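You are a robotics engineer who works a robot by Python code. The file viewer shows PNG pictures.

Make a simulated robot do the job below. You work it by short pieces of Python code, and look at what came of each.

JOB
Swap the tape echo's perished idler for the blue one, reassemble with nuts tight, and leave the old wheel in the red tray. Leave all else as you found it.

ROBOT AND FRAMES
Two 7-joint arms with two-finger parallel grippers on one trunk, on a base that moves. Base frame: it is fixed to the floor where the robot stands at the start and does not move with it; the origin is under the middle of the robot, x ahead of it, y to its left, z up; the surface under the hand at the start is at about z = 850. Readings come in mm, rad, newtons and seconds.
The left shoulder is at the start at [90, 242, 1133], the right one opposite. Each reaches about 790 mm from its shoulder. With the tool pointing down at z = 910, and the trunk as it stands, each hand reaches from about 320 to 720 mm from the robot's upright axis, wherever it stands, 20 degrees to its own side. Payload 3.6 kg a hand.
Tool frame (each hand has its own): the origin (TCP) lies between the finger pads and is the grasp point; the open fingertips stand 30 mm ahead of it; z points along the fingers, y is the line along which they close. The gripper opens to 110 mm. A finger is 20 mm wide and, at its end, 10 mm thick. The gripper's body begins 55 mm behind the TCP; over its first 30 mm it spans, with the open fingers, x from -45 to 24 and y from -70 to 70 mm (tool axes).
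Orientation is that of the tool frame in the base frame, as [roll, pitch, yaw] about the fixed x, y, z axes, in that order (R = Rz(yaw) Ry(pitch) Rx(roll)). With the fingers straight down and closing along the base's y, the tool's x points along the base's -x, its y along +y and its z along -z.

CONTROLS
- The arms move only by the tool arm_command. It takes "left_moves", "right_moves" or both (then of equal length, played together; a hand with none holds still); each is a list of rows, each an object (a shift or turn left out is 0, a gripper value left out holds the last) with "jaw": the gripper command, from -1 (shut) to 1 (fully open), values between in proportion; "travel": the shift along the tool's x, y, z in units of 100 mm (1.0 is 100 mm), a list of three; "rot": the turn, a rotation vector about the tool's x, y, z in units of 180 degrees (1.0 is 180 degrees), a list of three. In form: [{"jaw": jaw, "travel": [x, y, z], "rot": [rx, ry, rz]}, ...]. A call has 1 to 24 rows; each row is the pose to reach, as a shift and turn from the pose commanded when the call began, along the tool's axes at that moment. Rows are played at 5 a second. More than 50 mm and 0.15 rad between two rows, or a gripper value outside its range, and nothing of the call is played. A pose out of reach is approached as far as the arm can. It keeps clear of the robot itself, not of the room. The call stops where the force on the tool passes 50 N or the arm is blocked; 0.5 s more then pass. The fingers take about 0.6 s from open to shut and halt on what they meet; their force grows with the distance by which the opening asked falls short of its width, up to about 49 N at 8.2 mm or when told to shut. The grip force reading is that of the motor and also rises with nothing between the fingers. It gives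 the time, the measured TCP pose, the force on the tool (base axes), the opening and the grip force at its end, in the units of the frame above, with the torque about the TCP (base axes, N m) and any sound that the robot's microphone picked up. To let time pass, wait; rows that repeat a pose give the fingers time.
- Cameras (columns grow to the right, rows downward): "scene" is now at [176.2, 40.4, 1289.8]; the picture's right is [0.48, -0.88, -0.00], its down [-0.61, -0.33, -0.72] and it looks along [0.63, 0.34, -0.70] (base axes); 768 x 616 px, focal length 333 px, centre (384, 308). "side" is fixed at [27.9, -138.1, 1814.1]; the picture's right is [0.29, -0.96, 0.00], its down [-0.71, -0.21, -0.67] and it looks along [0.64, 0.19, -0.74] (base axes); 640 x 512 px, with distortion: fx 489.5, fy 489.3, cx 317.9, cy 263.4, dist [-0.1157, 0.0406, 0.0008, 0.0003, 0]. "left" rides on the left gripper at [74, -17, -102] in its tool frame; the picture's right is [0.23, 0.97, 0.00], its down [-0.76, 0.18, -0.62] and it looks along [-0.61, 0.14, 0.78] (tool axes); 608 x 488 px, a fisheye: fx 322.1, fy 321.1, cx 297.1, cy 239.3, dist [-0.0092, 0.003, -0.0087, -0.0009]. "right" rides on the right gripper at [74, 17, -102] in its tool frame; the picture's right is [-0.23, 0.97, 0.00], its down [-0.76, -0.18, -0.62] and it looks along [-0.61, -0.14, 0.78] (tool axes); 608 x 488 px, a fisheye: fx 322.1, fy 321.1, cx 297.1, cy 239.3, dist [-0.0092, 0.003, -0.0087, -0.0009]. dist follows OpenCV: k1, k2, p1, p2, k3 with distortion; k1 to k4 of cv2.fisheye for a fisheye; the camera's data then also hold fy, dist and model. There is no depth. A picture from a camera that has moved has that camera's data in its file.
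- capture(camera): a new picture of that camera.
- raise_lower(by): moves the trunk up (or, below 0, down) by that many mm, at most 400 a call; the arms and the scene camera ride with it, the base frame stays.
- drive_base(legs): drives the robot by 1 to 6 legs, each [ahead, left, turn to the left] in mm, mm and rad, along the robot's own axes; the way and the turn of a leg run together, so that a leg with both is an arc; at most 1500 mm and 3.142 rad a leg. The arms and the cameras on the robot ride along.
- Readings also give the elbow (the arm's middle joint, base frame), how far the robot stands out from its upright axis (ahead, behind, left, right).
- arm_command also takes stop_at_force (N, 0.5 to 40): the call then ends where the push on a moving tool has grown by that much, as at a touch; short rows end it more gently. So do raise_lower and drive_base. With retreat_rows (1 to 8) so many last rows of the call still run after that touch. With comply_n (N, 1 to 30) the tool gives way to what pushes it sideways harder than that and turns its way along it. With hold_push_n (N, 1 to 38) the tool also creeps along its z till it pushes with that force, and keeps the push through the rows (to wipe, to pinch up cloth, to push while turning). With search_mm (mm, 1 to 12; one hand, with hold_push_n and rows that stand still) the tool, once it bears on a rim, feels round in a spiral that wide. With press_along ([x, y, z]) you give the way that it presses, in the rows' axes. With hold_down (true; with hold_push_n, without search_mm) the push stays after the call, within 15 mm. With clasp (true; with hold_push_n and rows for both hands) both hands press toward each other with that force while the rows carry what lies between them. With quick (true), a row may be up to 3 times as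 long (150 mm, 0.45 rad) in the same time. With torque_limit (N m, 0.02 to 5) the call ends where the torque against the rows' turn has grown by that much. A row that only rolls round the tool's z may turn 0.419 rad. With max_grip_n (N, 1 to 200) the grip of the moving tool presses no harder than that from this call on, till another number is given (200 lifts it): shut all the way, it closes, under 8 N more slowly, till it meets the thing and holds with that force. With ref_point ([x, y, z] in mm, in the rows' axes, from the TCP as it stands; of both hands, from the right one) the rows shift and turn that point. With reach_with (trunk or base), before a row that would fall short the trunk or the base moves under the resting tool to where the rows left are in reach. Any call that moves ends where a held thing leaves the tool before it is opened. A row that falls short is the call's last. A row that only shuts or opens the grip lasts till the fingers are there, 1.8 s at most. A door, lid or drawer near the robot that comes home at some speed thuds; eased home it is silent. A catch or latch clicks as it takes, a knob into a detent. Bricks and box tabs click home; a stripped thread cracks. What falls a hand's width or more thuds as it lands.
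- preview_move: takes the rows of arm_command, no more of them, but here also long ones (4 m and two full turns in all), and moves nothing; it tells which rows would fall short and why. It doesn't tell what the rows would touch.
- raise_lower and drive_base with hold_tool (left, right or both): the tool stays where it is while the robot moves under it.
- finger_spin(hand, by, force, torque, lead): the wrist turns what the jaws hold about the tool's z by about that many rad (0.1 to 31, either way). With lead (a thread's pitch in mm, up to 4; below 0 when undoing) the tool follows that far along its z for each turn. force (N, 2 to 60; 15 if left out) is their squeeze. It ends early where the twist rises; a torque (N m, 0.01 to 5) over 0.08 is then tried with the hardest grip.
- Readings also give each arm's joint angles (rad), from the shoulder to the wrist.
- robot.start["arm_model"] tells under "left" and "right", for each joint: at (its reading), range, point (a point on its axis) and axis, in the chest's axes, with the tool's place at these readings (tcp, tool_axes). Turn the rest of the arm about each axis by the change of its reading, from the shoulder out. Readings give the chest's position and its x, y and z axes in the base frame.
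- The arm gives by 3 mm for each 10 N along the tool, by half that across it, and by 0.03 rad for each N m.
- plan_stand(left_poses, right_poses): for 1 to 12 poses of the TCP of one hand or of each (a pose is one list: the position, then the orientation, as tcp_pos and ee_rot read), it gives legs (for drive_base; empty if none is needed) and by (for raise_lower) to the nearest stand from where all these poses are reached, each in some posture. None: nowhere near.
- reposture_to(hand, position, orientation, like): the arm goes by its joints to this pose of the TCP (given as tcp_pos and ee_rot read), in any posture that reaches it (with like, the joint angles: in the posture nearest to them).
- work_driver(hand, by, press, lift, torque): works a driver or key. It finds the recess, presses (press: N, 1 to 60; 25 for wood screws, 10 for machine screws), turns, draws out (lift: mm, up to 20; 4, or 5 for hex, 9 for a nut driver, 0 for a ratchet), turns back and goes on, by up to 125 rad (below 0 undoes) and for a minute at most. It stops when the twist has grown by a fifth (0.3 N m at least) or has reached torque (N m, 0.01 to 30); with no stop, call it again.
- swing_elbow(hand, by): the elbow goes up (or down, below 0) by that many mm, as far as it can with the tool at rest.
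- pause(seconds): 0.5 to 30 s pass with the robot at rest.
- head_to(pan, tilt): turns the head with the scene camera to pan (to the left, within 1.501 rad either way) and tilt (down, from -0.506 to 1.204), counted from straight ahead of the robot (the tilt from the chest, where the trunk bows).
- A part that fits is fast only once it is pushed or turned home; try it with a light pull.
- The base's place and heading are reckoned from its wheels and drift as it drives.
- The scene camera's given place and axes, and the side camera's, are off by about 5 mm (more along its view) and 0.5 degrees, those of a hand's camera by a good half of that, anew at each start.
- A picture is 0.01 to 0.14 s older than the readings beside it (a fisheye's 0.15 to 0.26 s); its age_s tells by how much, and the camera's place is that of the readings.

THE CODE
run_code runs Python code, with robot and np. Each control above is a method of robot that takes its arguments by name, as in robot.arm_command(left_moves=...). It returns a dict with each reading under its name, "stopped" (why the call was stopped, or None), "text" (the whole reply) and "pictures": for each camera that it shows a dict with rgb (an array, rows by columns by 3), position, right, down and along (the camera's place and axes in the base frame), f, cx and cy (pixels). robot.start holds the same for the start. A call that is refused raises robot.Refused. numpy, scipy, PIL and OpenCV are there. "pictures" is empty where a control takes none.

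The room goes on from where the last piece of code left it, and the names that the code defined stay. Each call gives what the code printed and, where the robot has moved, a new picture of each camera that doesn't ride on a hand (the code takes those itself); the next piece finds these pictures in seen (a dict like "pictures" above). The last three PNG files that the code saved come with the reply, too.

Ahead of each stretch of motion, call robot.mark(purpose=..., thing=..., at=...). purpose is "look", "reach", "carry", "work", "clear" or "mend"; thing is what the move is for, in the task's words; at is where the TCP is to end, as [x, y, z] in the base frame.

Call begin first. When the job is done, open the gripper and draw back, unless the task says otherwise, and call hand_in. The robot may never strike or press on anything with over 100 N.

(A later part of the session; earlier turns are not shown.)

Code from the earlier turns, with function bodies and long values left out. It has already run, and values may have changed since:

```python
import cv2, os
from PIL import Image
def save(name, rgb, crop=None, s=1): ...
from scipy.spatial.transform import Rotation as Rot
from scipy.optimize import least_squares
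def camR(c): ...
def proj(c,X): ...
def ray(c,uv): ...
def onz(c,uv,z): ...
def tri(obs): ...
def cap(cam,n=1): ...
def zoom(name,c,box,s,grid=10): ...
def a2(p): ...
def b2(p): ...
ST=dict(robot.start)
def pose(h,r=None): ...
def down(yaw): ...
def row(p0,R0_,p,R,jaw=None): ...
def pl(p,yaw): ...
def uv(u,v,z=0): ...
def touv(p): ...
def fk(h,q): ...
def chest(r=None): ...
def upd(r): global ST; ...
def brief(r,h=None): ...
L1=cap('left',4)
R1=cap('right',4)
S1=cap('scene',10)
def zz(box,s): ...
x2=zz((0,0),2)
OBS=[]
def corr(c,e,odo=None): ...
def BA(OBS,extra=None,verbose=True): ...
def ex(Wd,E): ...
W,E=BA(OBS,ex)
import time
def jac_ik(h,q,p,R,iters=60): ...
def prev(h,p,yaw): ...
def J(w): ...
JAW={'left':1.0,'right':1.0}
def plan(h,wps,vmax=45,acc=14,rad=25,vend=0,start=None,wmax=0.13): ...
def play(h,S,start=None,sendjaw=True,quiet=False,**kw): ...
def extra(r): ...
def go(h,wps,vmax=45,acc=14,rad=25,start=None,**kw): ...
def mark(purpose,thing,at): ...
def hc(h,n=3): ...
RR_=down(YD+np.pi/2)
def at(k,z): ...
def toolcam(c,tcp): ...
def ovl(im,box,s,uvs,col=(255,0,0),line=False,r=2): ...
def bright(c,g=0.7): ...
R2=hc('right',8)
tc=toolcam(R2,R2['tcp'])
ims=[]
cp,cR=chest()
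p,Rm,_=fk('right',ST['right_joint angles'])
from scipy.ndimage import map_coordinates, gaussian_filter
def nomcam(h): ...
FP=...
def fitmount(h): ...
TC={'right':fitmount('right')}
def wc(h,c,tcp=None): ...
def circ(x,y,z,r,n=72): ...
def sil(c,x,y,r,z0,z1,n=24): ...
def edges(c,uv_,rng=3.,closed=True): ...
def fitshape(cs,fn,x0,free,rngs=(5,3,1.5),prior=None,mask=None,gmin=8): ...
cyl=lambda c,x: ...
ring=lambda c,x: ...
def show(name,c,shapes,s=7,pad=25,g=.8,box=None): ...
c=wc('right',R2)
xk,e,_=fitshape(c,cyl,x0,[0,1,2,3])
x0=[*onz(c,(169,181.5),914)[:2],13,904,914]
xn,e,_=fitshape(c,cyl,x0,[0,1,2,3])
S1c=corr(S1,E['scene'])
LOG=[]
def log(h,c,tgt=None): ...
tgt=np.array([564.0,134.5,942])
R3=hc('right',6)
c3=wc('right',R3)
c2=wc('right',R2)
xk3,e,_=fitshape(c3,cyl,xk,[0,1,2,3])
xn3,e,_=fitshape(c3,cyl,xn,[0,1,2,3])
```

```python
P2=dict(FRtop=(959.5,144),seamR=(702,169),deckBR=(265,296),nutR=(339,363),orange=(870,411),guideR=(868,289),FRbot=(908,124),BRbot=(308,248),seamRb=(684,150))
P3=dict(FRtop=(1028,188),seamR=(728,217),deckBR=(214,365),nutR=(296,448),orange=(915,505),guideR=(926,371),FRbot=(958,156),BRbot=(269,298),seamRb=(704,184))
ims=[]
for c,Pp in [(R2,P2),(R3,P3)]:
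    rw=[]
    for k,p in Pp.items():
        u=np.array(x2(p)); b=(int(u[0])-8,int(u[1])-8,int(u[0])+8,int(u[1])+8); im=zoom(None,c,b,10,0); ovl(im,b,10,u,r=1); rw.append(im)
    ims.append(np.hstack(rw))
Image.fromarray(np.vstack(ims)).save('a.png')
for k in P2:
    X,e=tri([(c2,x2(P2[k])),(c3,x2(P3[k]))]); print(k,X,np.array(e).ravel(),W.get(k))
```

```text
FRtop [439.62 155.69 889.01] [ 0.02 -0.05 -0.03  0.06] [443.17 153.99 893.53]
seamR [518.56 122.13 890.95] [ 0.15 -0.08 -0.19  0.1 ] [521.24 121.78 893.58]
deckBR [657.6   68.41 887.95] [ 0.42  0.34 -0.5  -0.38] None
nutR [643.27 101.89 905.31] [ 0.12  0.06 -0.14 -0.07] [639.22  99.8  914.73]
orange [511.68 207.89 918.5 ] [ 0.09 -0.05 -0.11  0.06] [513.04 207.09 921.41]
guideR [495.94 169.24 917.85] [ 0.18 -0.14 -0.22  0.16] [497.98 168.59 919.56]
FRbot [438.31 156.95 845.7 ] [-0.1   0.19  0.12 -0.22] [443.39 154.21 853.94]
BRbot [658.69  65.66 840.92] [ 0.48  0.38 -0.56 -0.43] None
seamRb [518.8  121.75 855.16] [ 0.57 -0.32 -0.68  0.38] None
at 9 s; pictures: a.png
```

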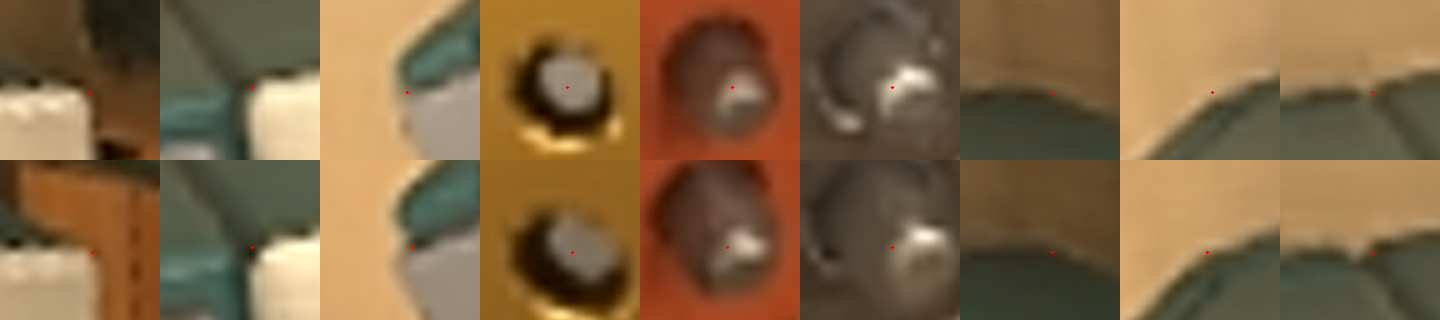

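```python
OFF={'right':np.array([72.3,16.6,-102.9]),'left':np.array([73.3,-18.3,-104.1])}
MG={h:camR(nomcam(h)) for h in OFF}
def campose(h,c):
    Rc=Rot.from_matrix(camR(c).T@MG[h]); return np.array(c['position'])-Rc.apply(OFF[h]),Rc
CUR={}
def hc(h,n=3):
    c=cap(h,n); c['read']=pose(h); c['given']={k:c[k] for k in ('position','right','down','along')}; c['tcp']=campose(h,c); c['open']=ST[h+'_opening']; CUR[h]=c['tcp']
    return wc(h,c) if h in TC else c
for nm in ['R2','R3']:
    c=globals()[nm]; c['tcp']=campose('right',c); globals()[nm]=wc('right',c)
for k in P2:
    X,e=tri([(R2,x2(P2[k])),(R3,x2(P3[k]))]); print(k,X,np.array(e).ravel())
xk3,e,_=fitshape(R3,cyl,xk3,[0,1,2,3]); print(xk3,R3['tcp'][0],R3['tcp'][1].as_euler('xyz'))
def here(h):
    c=robot.capture(camera=h)['pictures'][h]; p,R=campose(h,c); p2,R2_=pose(h)
    return .75*p+.25*p2, R2_*Rot.from_rotvec(.6*(R2_.inv()*R).as_rotvec())
def mv(h,wps,**kw):
    r=go(h,wps,start=here(h),**kw)
    if not kw.get('quiet'): print('  at',here(h)[0])
    return r
def grip(h,w,n=1,quiet=False,**kw):
    r=upd(robot.arm_command(**{h+'_moves':[{'jaw':J(w)}]*n},**kw)); JAW[h]=J(w)
    if not quiet: brief(r,h); extra(r)
    return r
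tgt=np.array([xk3[0],xk3[1],932.5]); r=mv('right',[(tgt,RR_,32)],vmax=10,acc=5)
r=grip('right',0,max_grip_n=35)
G={}; G['purpR']=hc('right',4); print(G['purpR']['tcp'][0]); save('r.png',G['purpR']['rgb'],(150,80,450,320),4)
```

```text
FRtop [443.01 153.25 893.8 ] [-0.14  0.29  0.18 -0.34]
seamR [519.68 119.8  898.34] [-0.09  0.05  0.12 -0.06]
deckBR [654.12  68.22 893.6 ] [ 0.45  0.37 -0.53 -0.42]
nutR [640.11 100.6  910.58] [ 0.12  0.07 -0.14 -0.07]
orange [513.05 203.53 922.84] [-0.24  0.13  0.28 -0.14]
guideR [497.79 165.94 922.43] [-0.14  0.11  0.17 -0.13]
FRbot [441.83 154.41 851.86] [-0.24  0.45  0.29 -0.52]
BRbot [655.19  65.56 848.14] [ 0.48  0.4  -0.55 -0.44]
seamRb [519.95 119.44 864.13] [ 0.37 -0.22 -0.45  0.26]
[564.32 134.29  11.26 899.92 915.  ] [564.84 133.1  940.53] [ 3.14 -0.   -1.97]
t=9.8 stopped=None
 right p=[562.3 134.8 933.2] rpy=[-3.139, 0.008, -1.966] F=[0.3, -0.8, 0.6] T=[-0.02, 0.02, -0.01] open=33.1 g=0.0 q=[1.672, 0.531, -1.494, 2.005, -2.297, 1.99, 2.775]
  >> ["right joints allow a turn about the tool's z of: [0.524, -5.934]"]
  at [562.81 135.17 932.21]
t=10.5 stopped=None
 right p=[564.  134.8 933.1] rpy=[-3.14, 0.005, -1.966] F=[-1.0, -0.7, 1.3] T=[0.0, 0.01, 0.01] open=21.9 g=32.6 q=[1.674, 0.529, -1.494, 2.002, -2.295, 1.991, 2.775]
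  >> ["right joints allow a turn about the tool's z of: [0.524, -5.934]"]
[562.87 133.66 932.69]
at 11 s; pictures: scene, side, r.png
```

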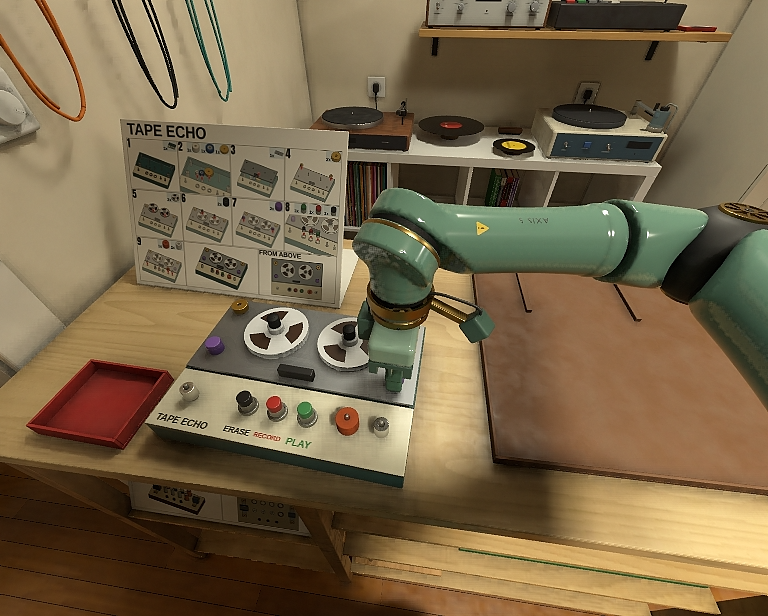

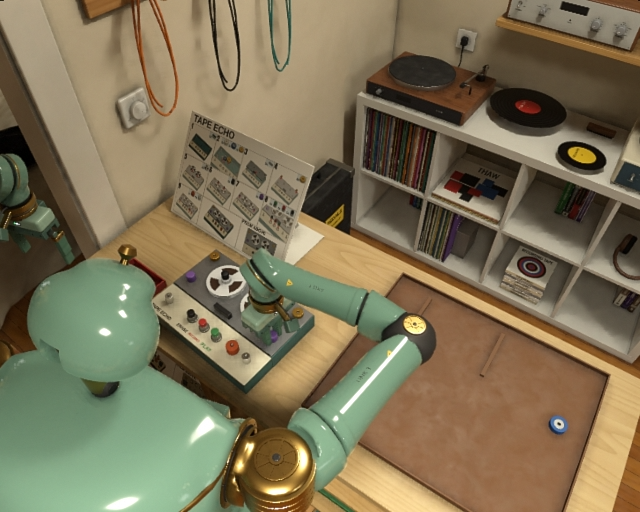

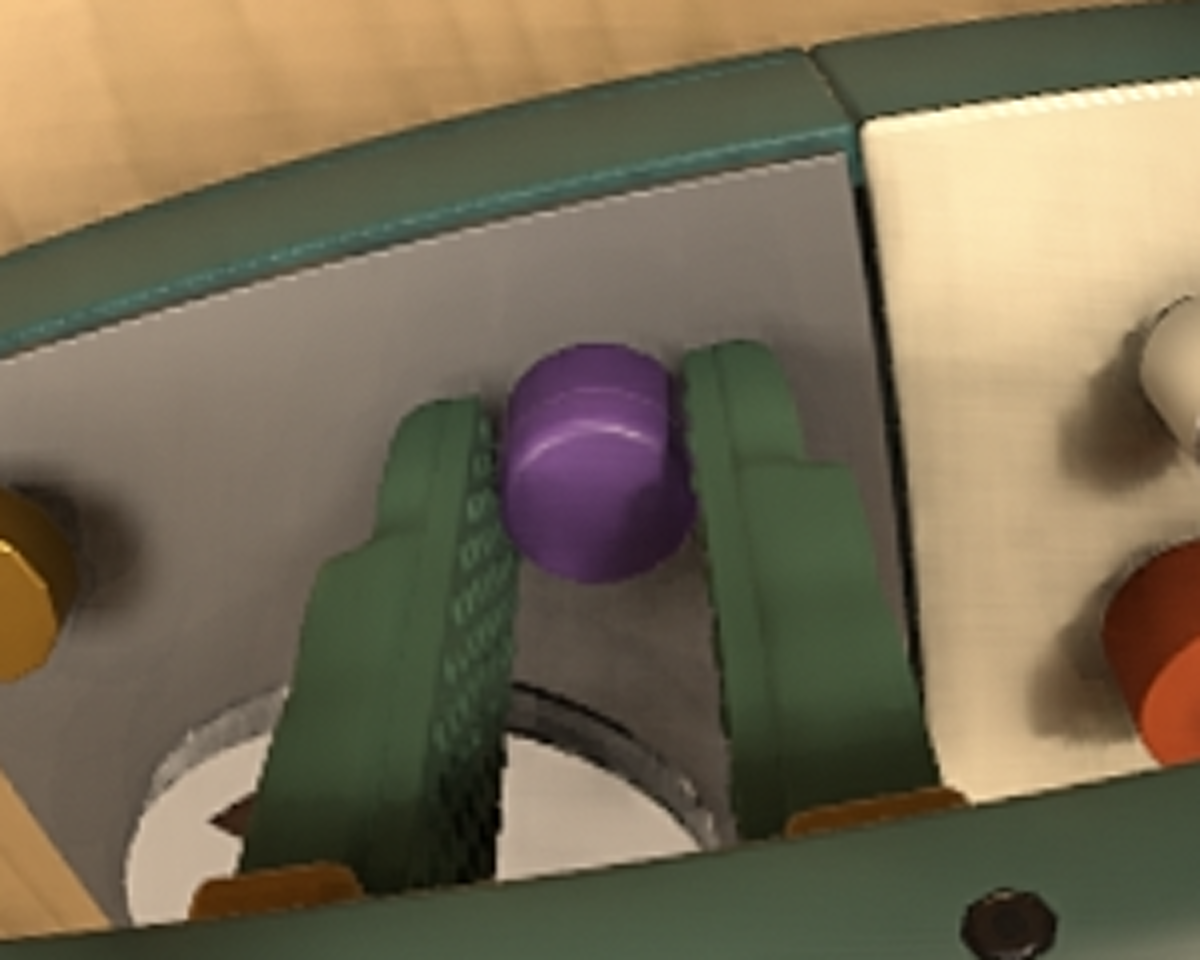

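```python
def fkp(h):
    cp,cR=chest(); pf,Rm,_=fk(h,ST[h+'_joint angles']); return cp+cR@pf,Rot.from_matrix(cR@Rm)
def here(h):
    c=robot.capture(camera=h)['pictures'][h]; p,R=campose(h,c); p2,R2_=pose(h)
    return .5*p+.5*p2, R2_*Rot.from_rotvec(.5*(R2_.inv()*R).as_rotvec())
def hc(h,n=3):
    c=cap(h,n); c['read']=pose(h); c['given']={k:c[k] for k in ('position','right','down','along')}; c['tcp']=here(h); c['fk']=fkp(h); c['q']=ST[h+'_joint angles']; c['open']=ST[h+'_opening']
    return wc(h,c) if h in TC else c
G['purpR']=hc('right',4); p,R=G['purpR']['tcp']; print(p,G['purpR']['fk'][0])
mark('work','right purple knob',p+[0,0,40])
r=mv('right',[(p+[0,0,40],)],vmax=5,acc=2,stop_at_force=20)
R4=hc('right',4); save('r.png',R4['rgb'],(150,60,450,300),4)
```

```text
[563.44 134.23 932.9 ] [562.57 134.64 932.95]
t=13.2 stopped=None
 right p=[565.3 136.3 974.5] rpy=[-3.138, 0.005, -1.966] F=[-0.6, 0.0, 0.2] T=[-0.01, 0.01, -0.05] open=21.9 g=32.5 q=[1.758, 0.527, -1.45, 2.0, -2.232, 2.061, 2.742]
  >> ["right joints allow a turn about the tool's z of: [0.698, -5.934]", 'heard: pop']
  at [564.36 135.26 974.21]
at 13 s; pictures: scene, side, r.png
```

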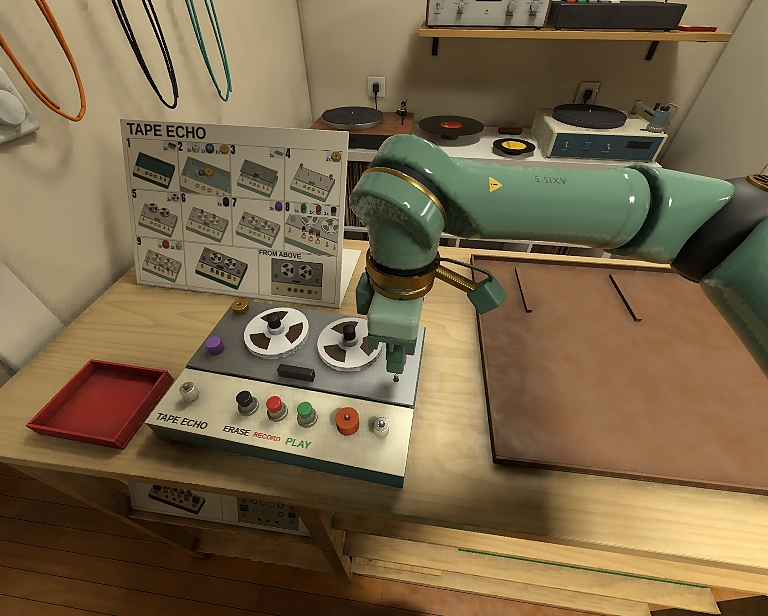

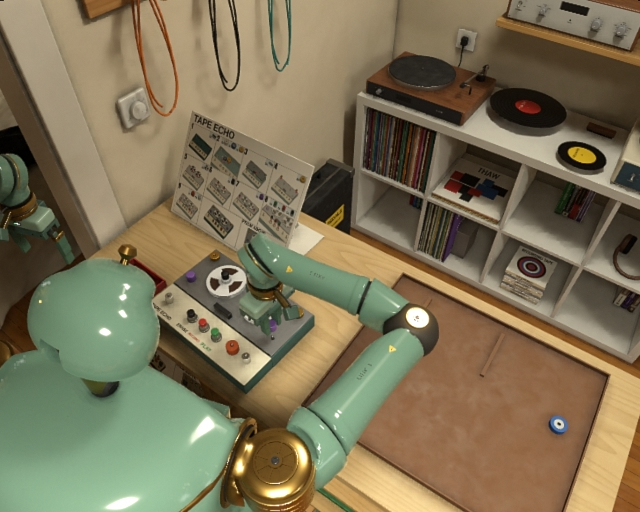

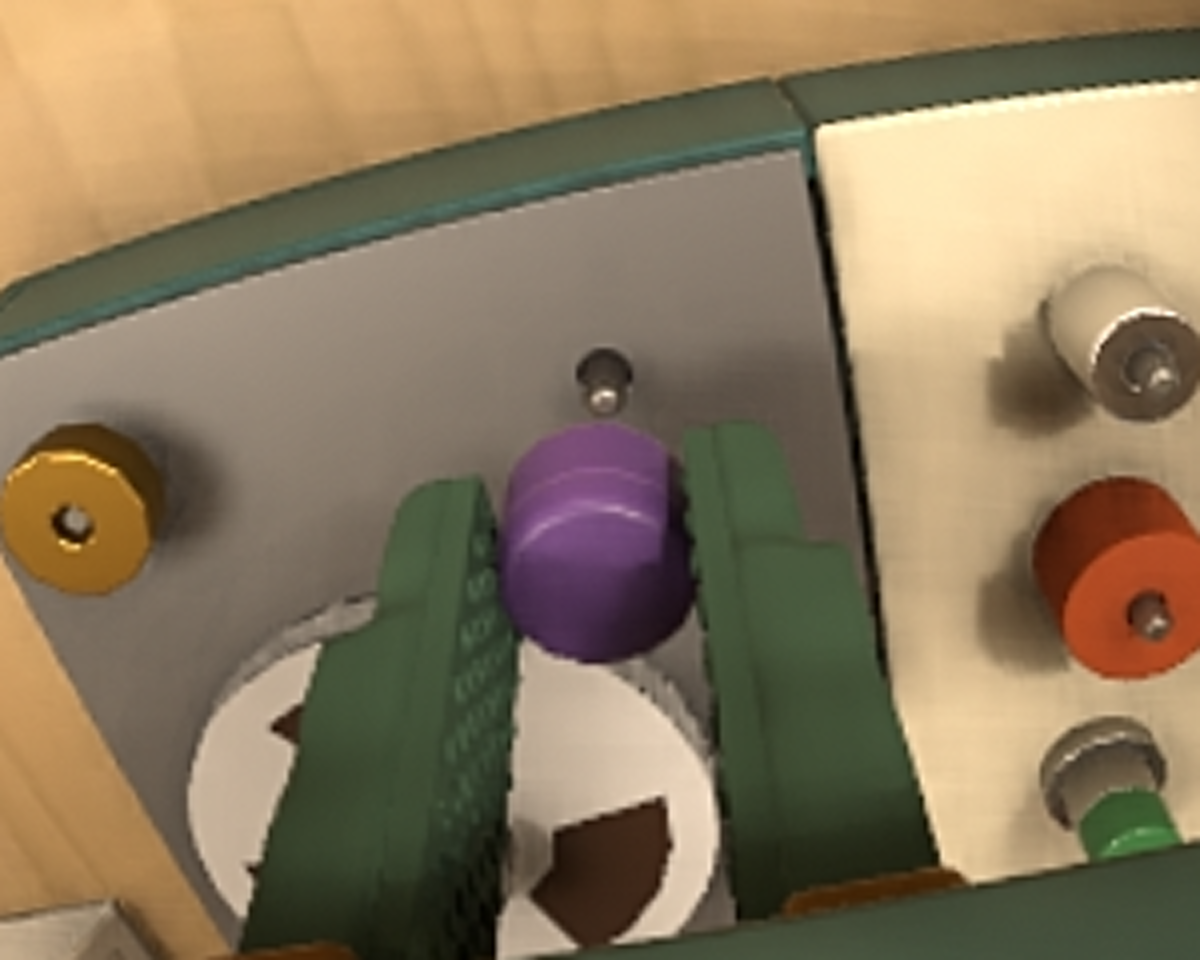

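```python
PARK={'purpR':uv(525,130),'capR':uv(525,75),'capL':uv(525,20),'nutR':uv(525,-35),'reelR':uv(612,110),'reelL':uv(612,-10)}
def pk(k,z): return PARK[k]+[0,0,z]
def touch(h,dz,step=1.5,f=3,**kw):
    p,R=here(h); n=int(np.ceil(abs(dz)/step)); S=[(p+[0,0,dz*(i+1)/n],R,None) for i in range(n)]
    r=play(h,S,start=(p,R),sendjaw=False,stop_at_force=f,**kw); print('  at',here(h)[0]); return r
mark('carry','right purple knob',pk('purpR',886))
p,R=here('right')
r=mv('right',[(pk('purpR',975),RR_),(pk('purpR',897),)],rad=60)
R5=hc('right',3); save('r.png',R5['rgb'],s=2)
r=touch('right',-18)
R6=hc('right',3); save('a.png',R6['rgb'],(150,60,450,300),4)
```

```text
t=15.5 stopped=None
 right p=[535.  -51.1 896.9] rpy=[-3.141, 0.002, -1.964] F=[0.9, 0.0, -0.4] T=[-0.01, 0.02, 0.01] open=21.9 g=33.0 q=[1.623, 1.159, -1.559, 2.229, -2.269, 1.824, 2.463]
  >> ["right joints allow a turn about the tool's z of: [0.524, -5.585]"]
  at [535.32 -51.16 896.27]
t=17.5 stopped=stopped in row 8 (right hand): the force on the tool changed by as much as was asked; the commanded pose now lies on the row's line, as far along as the tool got
 right p=[537.9 -52.  887.2] rpy=[-3.141, 0.002, -1.964] F=[-0.8, 0.2, 2.4] T=[0.0, -0.02, 0.0] open=21.9 g=33.0 q=[1.602, 1.154, -1.564, 2.215, -2.279, 1.803, 2.466]
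  >> ["right joints allow a turn about the tool's z of: [0.524, -5.76]", "stopped in row 8 (right hand): the force on the tool changed by as much as was asked; the commanded pose now lies on the row's line, as far along as the tool got"]
  at [537.68 -52.7  887.37]
at 18 s; pictures: scene, side, r.png, a.png
```

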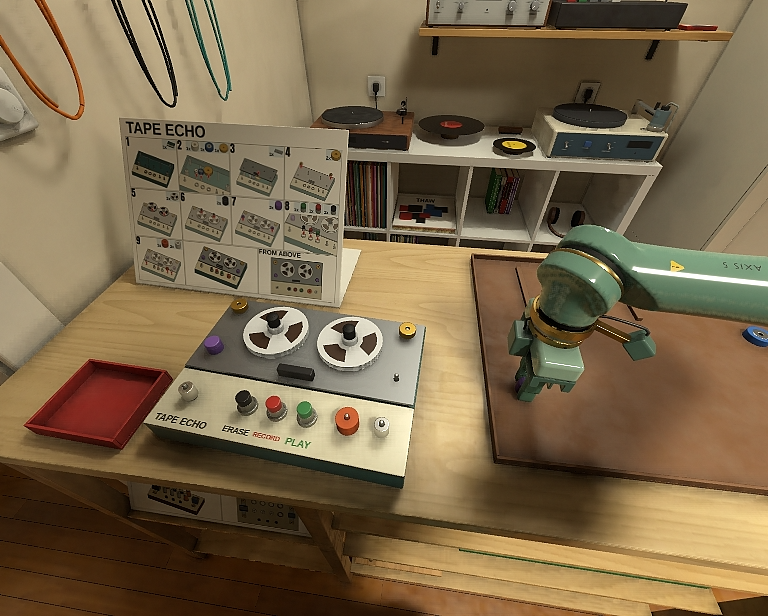

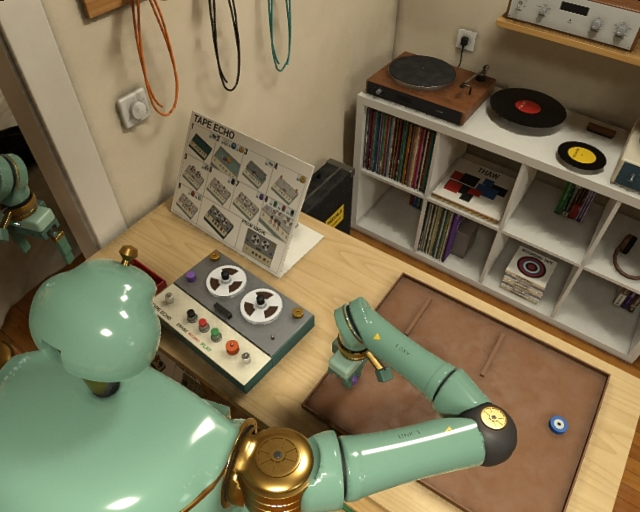

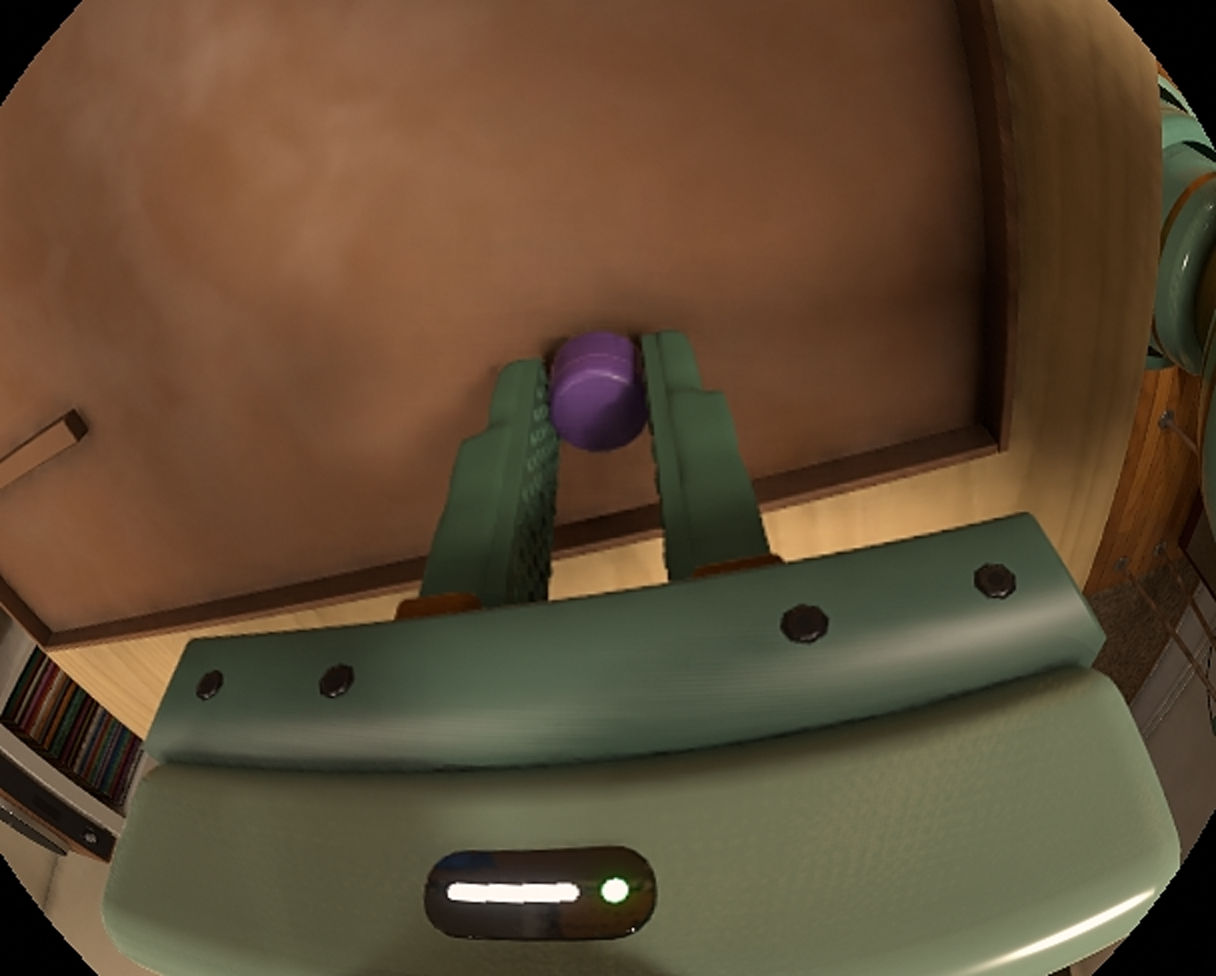

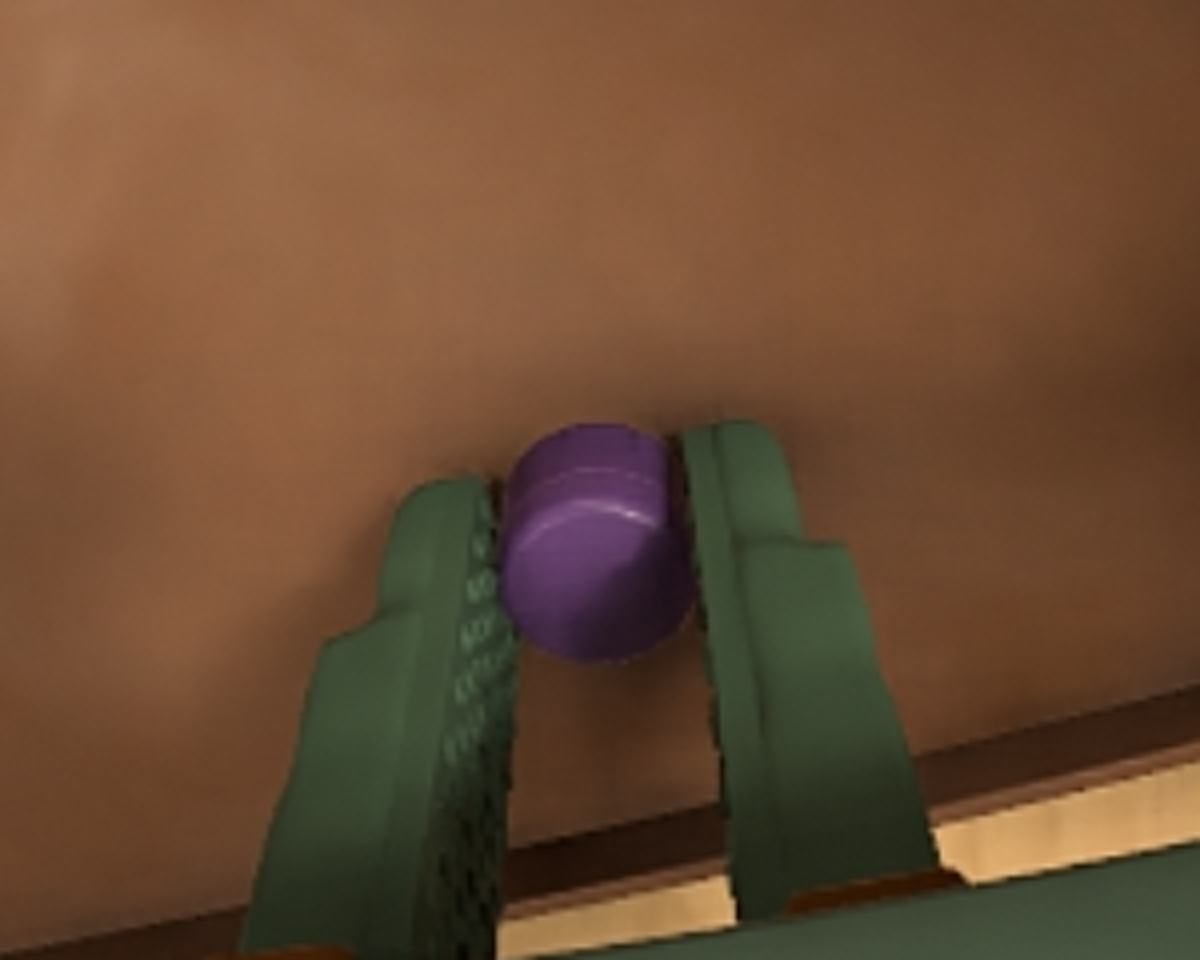

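```python
CMD={}
CMD['right']=(np.array([538.0,-52.0,887.0]),here('right')[1]); CMD['left']=here('left')
def settle(h,t=.7):
    time.sleep(t)
def here(h):
    c=robot.capture(camera=h)['pictures'][h]; return campose(h,c)
ERR={'left':[],'right':[]}
def mv(h,wps,vmax=40,acc=12,rad=25,quiet=False,**kw):
    st=CMD[h]; S=plan(h,wps,vmax,acc,rad,start=st); return run(h,S,any(len(w)>2 and w[2] is not None for w in wps),quiet,**kw)
def run(h,S,sendjaw=False,quiet=False,**kw):
    st=CMD[h]; r=play(h,S,start=st,sendjaw=sendjaw,quiet=quiet,**kw)
    if r['stopped']:
        pm=pose(h)[0]; Ps=np.array([st[0]]+[s[0] for s in S]); best=None
        for i in range(len(Ps)-1):
            d=Ps[i+1]-Ps[i]; t=np.clip((pm-Ps[i])@d/max(d@d,1e-9),0,1); q=Ps[i]+t*d
            if best is None or np.linalg.norm(q-pm)<best[0]: best=(np.linalg.norm(q-pm),q,S[i][1])
        CMD[h]=(best[1],best[2])
    else: CMD[h]=(S[-1][0],S[-1][1])
    settle(h); pc,Rc=here(h); e=pose(h)[0]-CMD[h][0]; e2=pc-CMD[h][0]; er=(Rc*CMD[h][1].inv()).as_rotvec()*1e3
    ERR[h].append((e,e2,er))
    if not quiet: print('  cmd',CMD[h][0],'read-cmd',e,'cam-cmd',e2,'rot',er)
    return r
def touch(h,dz,step=1.5,f=3,**kw):
    p,R=CMD[h]; n=int(np.ceil(abs(dz)/step)); return run(h,[(p+[0,0,dz*(i+1)/n],R,None) for i in range(n)],stop_at_force=f,**kw)
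def hc(h,n=3):
    c=cap(h,n); c['read']=pose(h); c['given']={k:c[k] for k in ('position','right','down','along')}; pc,Rc=campose(h,c); p2,R2_=pose(h)
    c['tcp']=(.5*pc+.5*p2, R2_*Rot.from_rotvec(.5*(R2_.inv()*Rc).as_rotvec())); c['cmd']=CMD[h]; c['open']=ST[h+'_opening']
    return wc(h,c) if h in TC else c
PK={'purpR':CMD['right']}; PI={'purpR':R6}
p=CMD['right'][0]
mark('clear','right purple knob',p+[0,0,40])
grip('right',34,quiet=True)
mark('reach','right reel cap',at('capR',953))
r=mv('right',[(p+[0,0,110],RR_),(at('capR',1005),RR_,32),(at('capR',985),)],rad=[75,20])
R7=hc('right',5); save('r.png',R7['rgb'],(100,40,500,320),3)
```

```text
t=21.9 stopped=None
 right p=[636.  186.1 985.3] rpy=[-3.141, -0.004, -1.966] F=[0.8, 0.0, -0.2] T=[0.0, 0.03, -0.03] open=32.9 g=0.0 q=[1.81, 0.297, -1.475, 1.587, -2.232, 2.072, 2.557]
  >> ["right joints allow a turn about the tool's z of: [0.698, -5.585]"]
  cmd [636.45 187.59 985.  ] read-cmd [-0.45 -1.49  0.3 ] cam-cmd [-1.37 -0.77  0.44] rot [-3.24  3.75 -0.9 ]
at 22 s; pictures: scene, side, r.png
```

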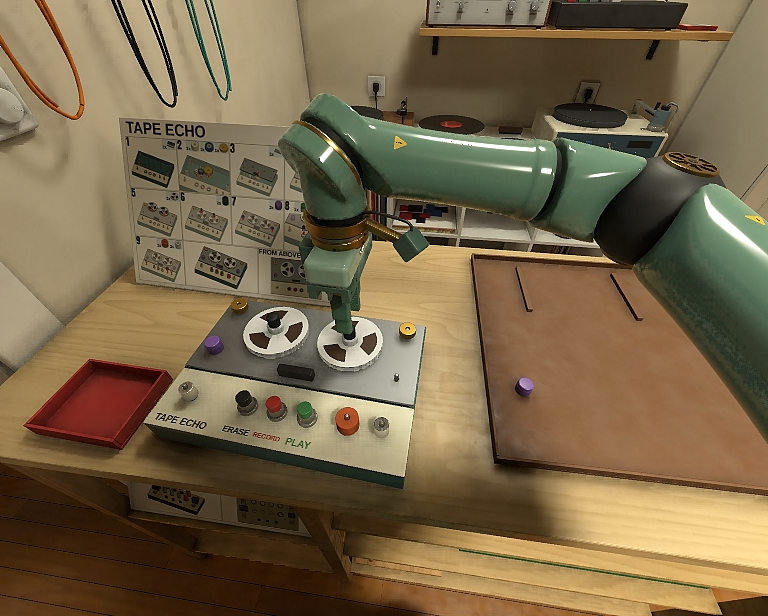

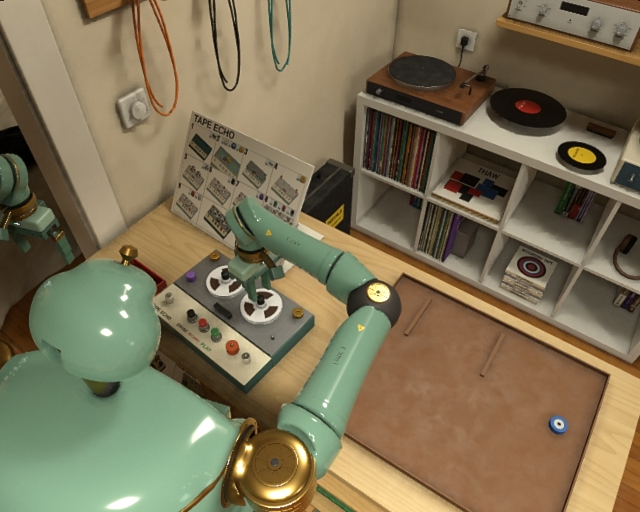

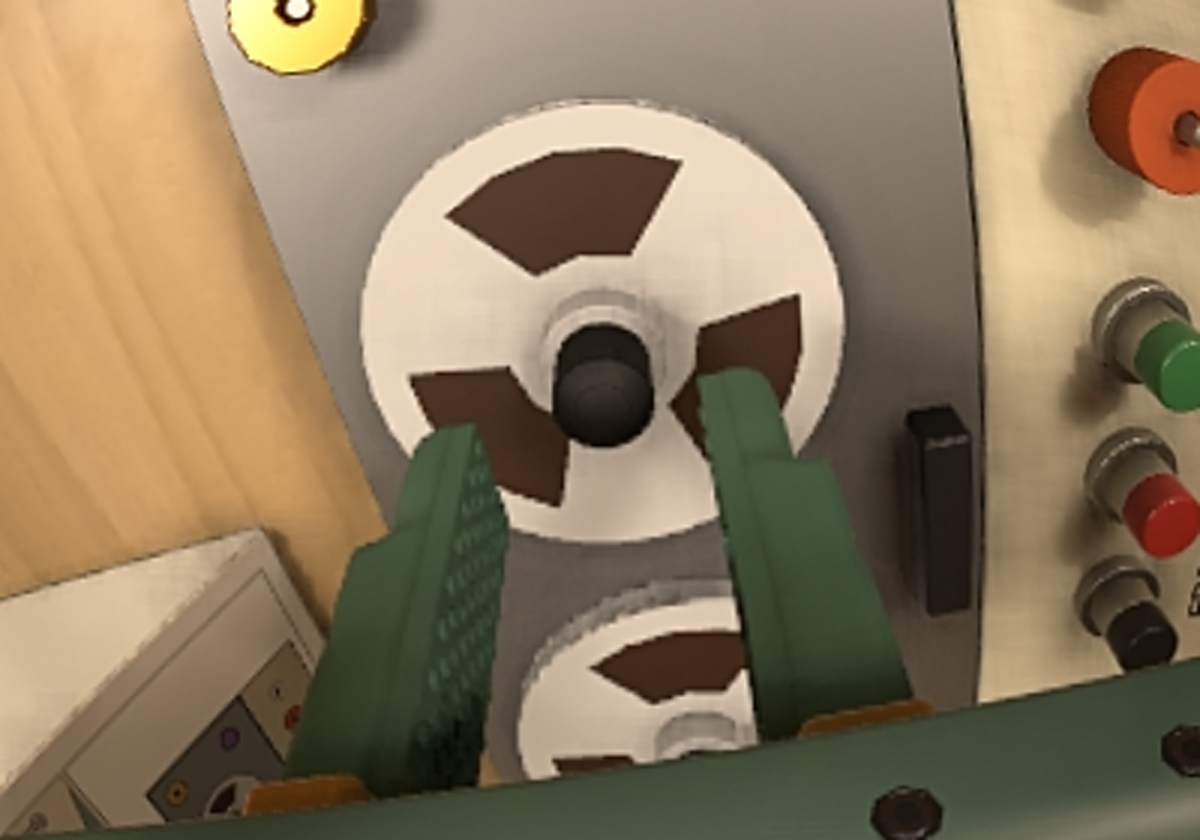

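```python
def fingermask(h):
    def m(c,uv_):
        im=c['rgb'].astype(float); g=(im[...,1]>im[...,0]*1.08)&(im[...,1]>im[...,2]*1.02); g=cv2.dilate(cv2.morphologyEx(g.astype(np.uint8),cv2.MORPH_OPEN,np.ones((3,3),np.uint8)),np.ones((5,5),np.uint8))
        ok=(uv_[:,0]>2)&(uv_[:,0]<605)&(uv_[:,1]>2)&(uv_[:,1]<485)
        return ok*(1-g[np.clip(uv_[:,1].round().astype(int),0,g.shape[0]-1),np.clip(uv_[:,0].round().astype(int),0,g.shape[1]-1)])
    return m
FM=fingermask('right')
xc,e,_=fitshape(R7,cyl,[635.5,187,8.5,919,936],[0,1,2,3]); print('cap',xc,e)
xr,e,_=fitshape(R7,ring,[635.5,187,48,911],[0,1,2],mask=FM); print('reel',xr,e)
for cs in ([R7,S1c],):
    print(fitshape(cs,cyl,xc,[0,1,2,3,4],rngs=(2,1.5))[:2]); print(fitshape(cs,ring,xr,[0,1,2,3],rngs=(2,1.5))[:2])
xh=[xr[0],xr[1],11.2,911,918]
show('a.png',R7,[cyl(R7,xc),ring(R7,xr),ring(R7,[*xh[:3],911]),ring(R7,[*xh[:3],918])],s=6,pad=10)
show('b.png',S1c,[cyl(S1c,xc),ring(S1c,xr),ring(S1c,[*xh[:3],911]),ring(S1c,[*xh[:3],918]),ring(S1c,[*xr[:3],900])],s=14,pad=6)
```

```text
cap [635.34 187.53   8.83 920.52 936.  ] 0.16861686756178992
reel [634.99 187.28  47.26 911.  ] 0.16557341138914988
(array([635.03, 187.06,   8.79, 922.13, 937.18]), 0.34684626650574246)
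(array([634.84, 187.04,  47.07, 911.96]), 0.29454991668679914)
at 22 s; pictures: a.png, b.png
```

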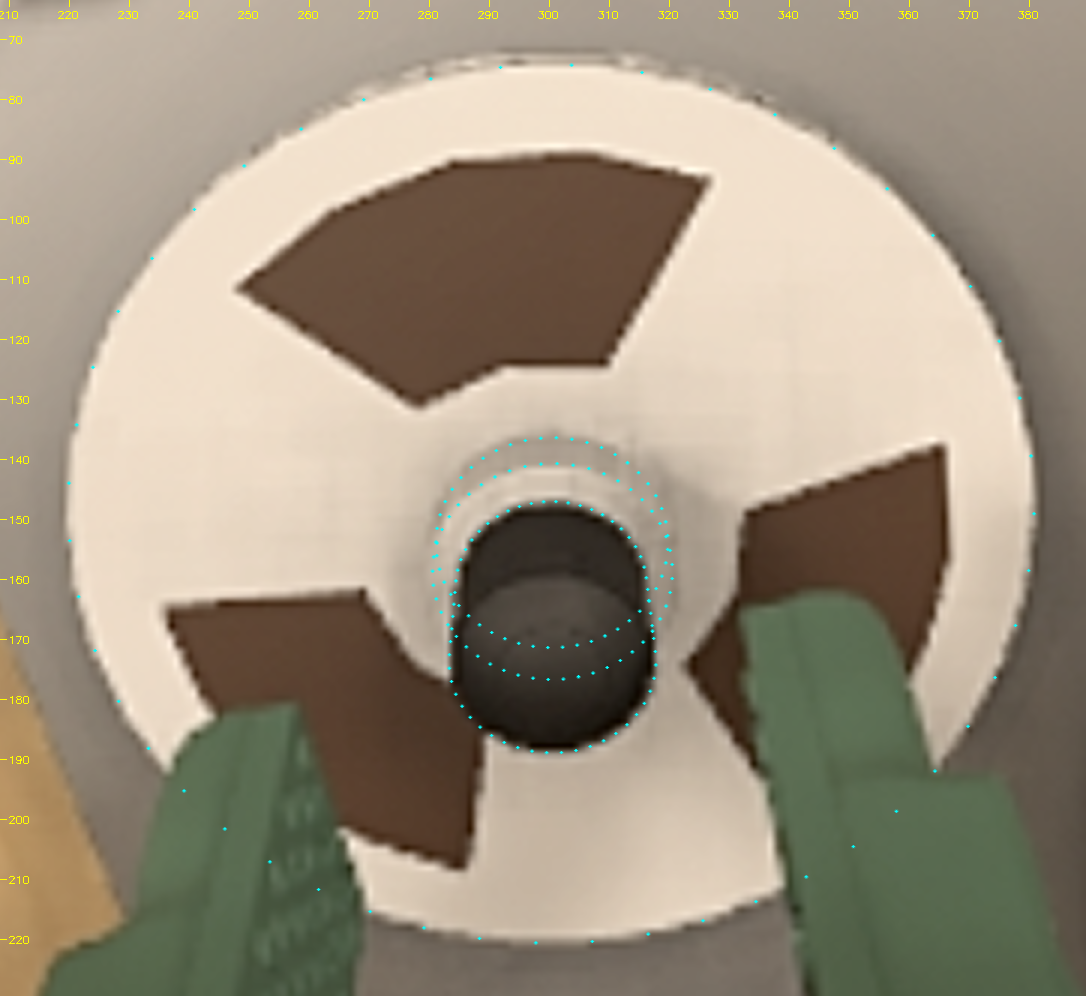

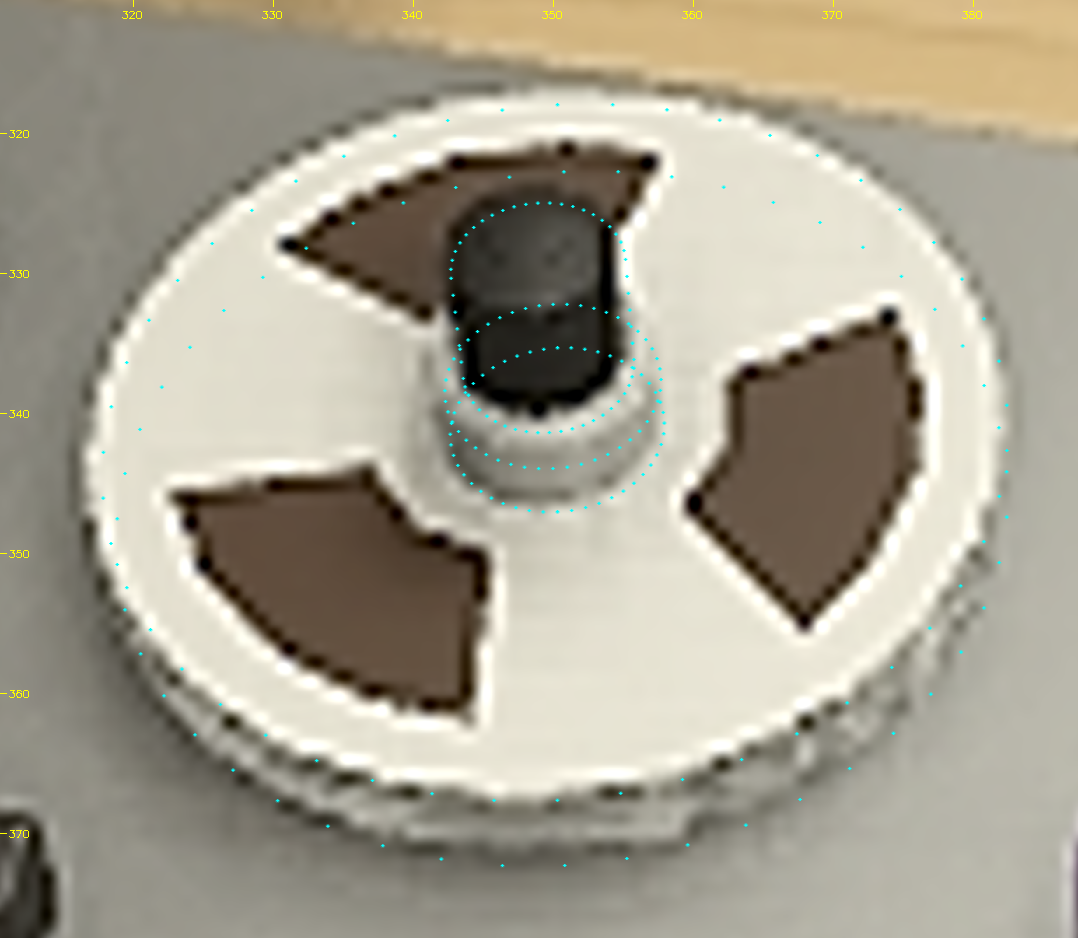

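```python
tgt=np.array([635.6,188.0,953.5]); r=mv('right',[(tgt,RR_,27)],vmax=18,acc=7)
r=grip('right',0); settle('right')
G['capR']=hc('right',4); print(G['capR']['tcp'][0]); save('a.png',G['capR']['rgb'],(150,60,450,300),4)
F=np.array(r['right_ft_force'])
if np.linalg.norm(F)<8 and r['right_opening']>12:
    p=CMD['right'][0]; mark('work','right reel cap',p+[0,0,38])
    r=mv('right',[(p+[0,0,38],)],vmax=5,acc=2,stop_at_force=20)
    R8=hc('right',4); save('r.png',R8['rgb'],(150,60,450,300),4)
```

```text
t=23.8 stopped=None
 right p=[634.9 187.3 954.9] rpy=[3.139, 0.0, -1.968] F=[0.2, -0.4, 0.1] T=[-0.02, -0.01, 0.02] open=27.0 g=0.0 q=[1.744, 0.304, -1.487, 1.6, -2.264, 2.018, 2.587]
  >> ["right joints allow a turn about the tool's z of: [0.698, -5.76]"]
  cmd [635.6 188.  953.5] read-cmd [-0.7 -0.7  1.4] cam-cmd [-0.24 -1.45  0.1 ] rot [ 4.09  3.36 -1.43]
t=25.0 stopped=None
 right p=[634.5 189.2 954. ] rpy=[3.138, -0.005, -1.965] F=[-1.5, 2.0, 0.4] T=[0.04, 0.01, 0.0] open=17.1 g=28.7 q=[1.745, 0.298, -1.492, 1.593, -2.262, 2.021, 2.583]
  >> ["right joints allow a turn about the tool's z of: [0.698, -5.76]"]
[635.09 188.44 954.21]
t=27.5 stopped=None
 right p=[634.2 186.6 994.2] rpy=[3.136, -0.005, -1.968] F=[1.4, 0.8, -0.3] T=[-0.02, 0.04, 0.0] open=17.1 g=29.1 q=[1.827, 0.295, -1.473, 1.58, -2.218, 2.086, 2.546]
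  >> ["right joints allow a turn about the tool's z of: [0.698, -5.585]", 'heard: pop']
  cmd [635.6 188.  991.5] read-cmd [-1.4 -1.4  2.7] cam-cmd [-1.72 -3.38  2.1 ] rot [-3.75  6.41 -2.09]
at 28 s; pictures: scene, side, a.png, r.png
```

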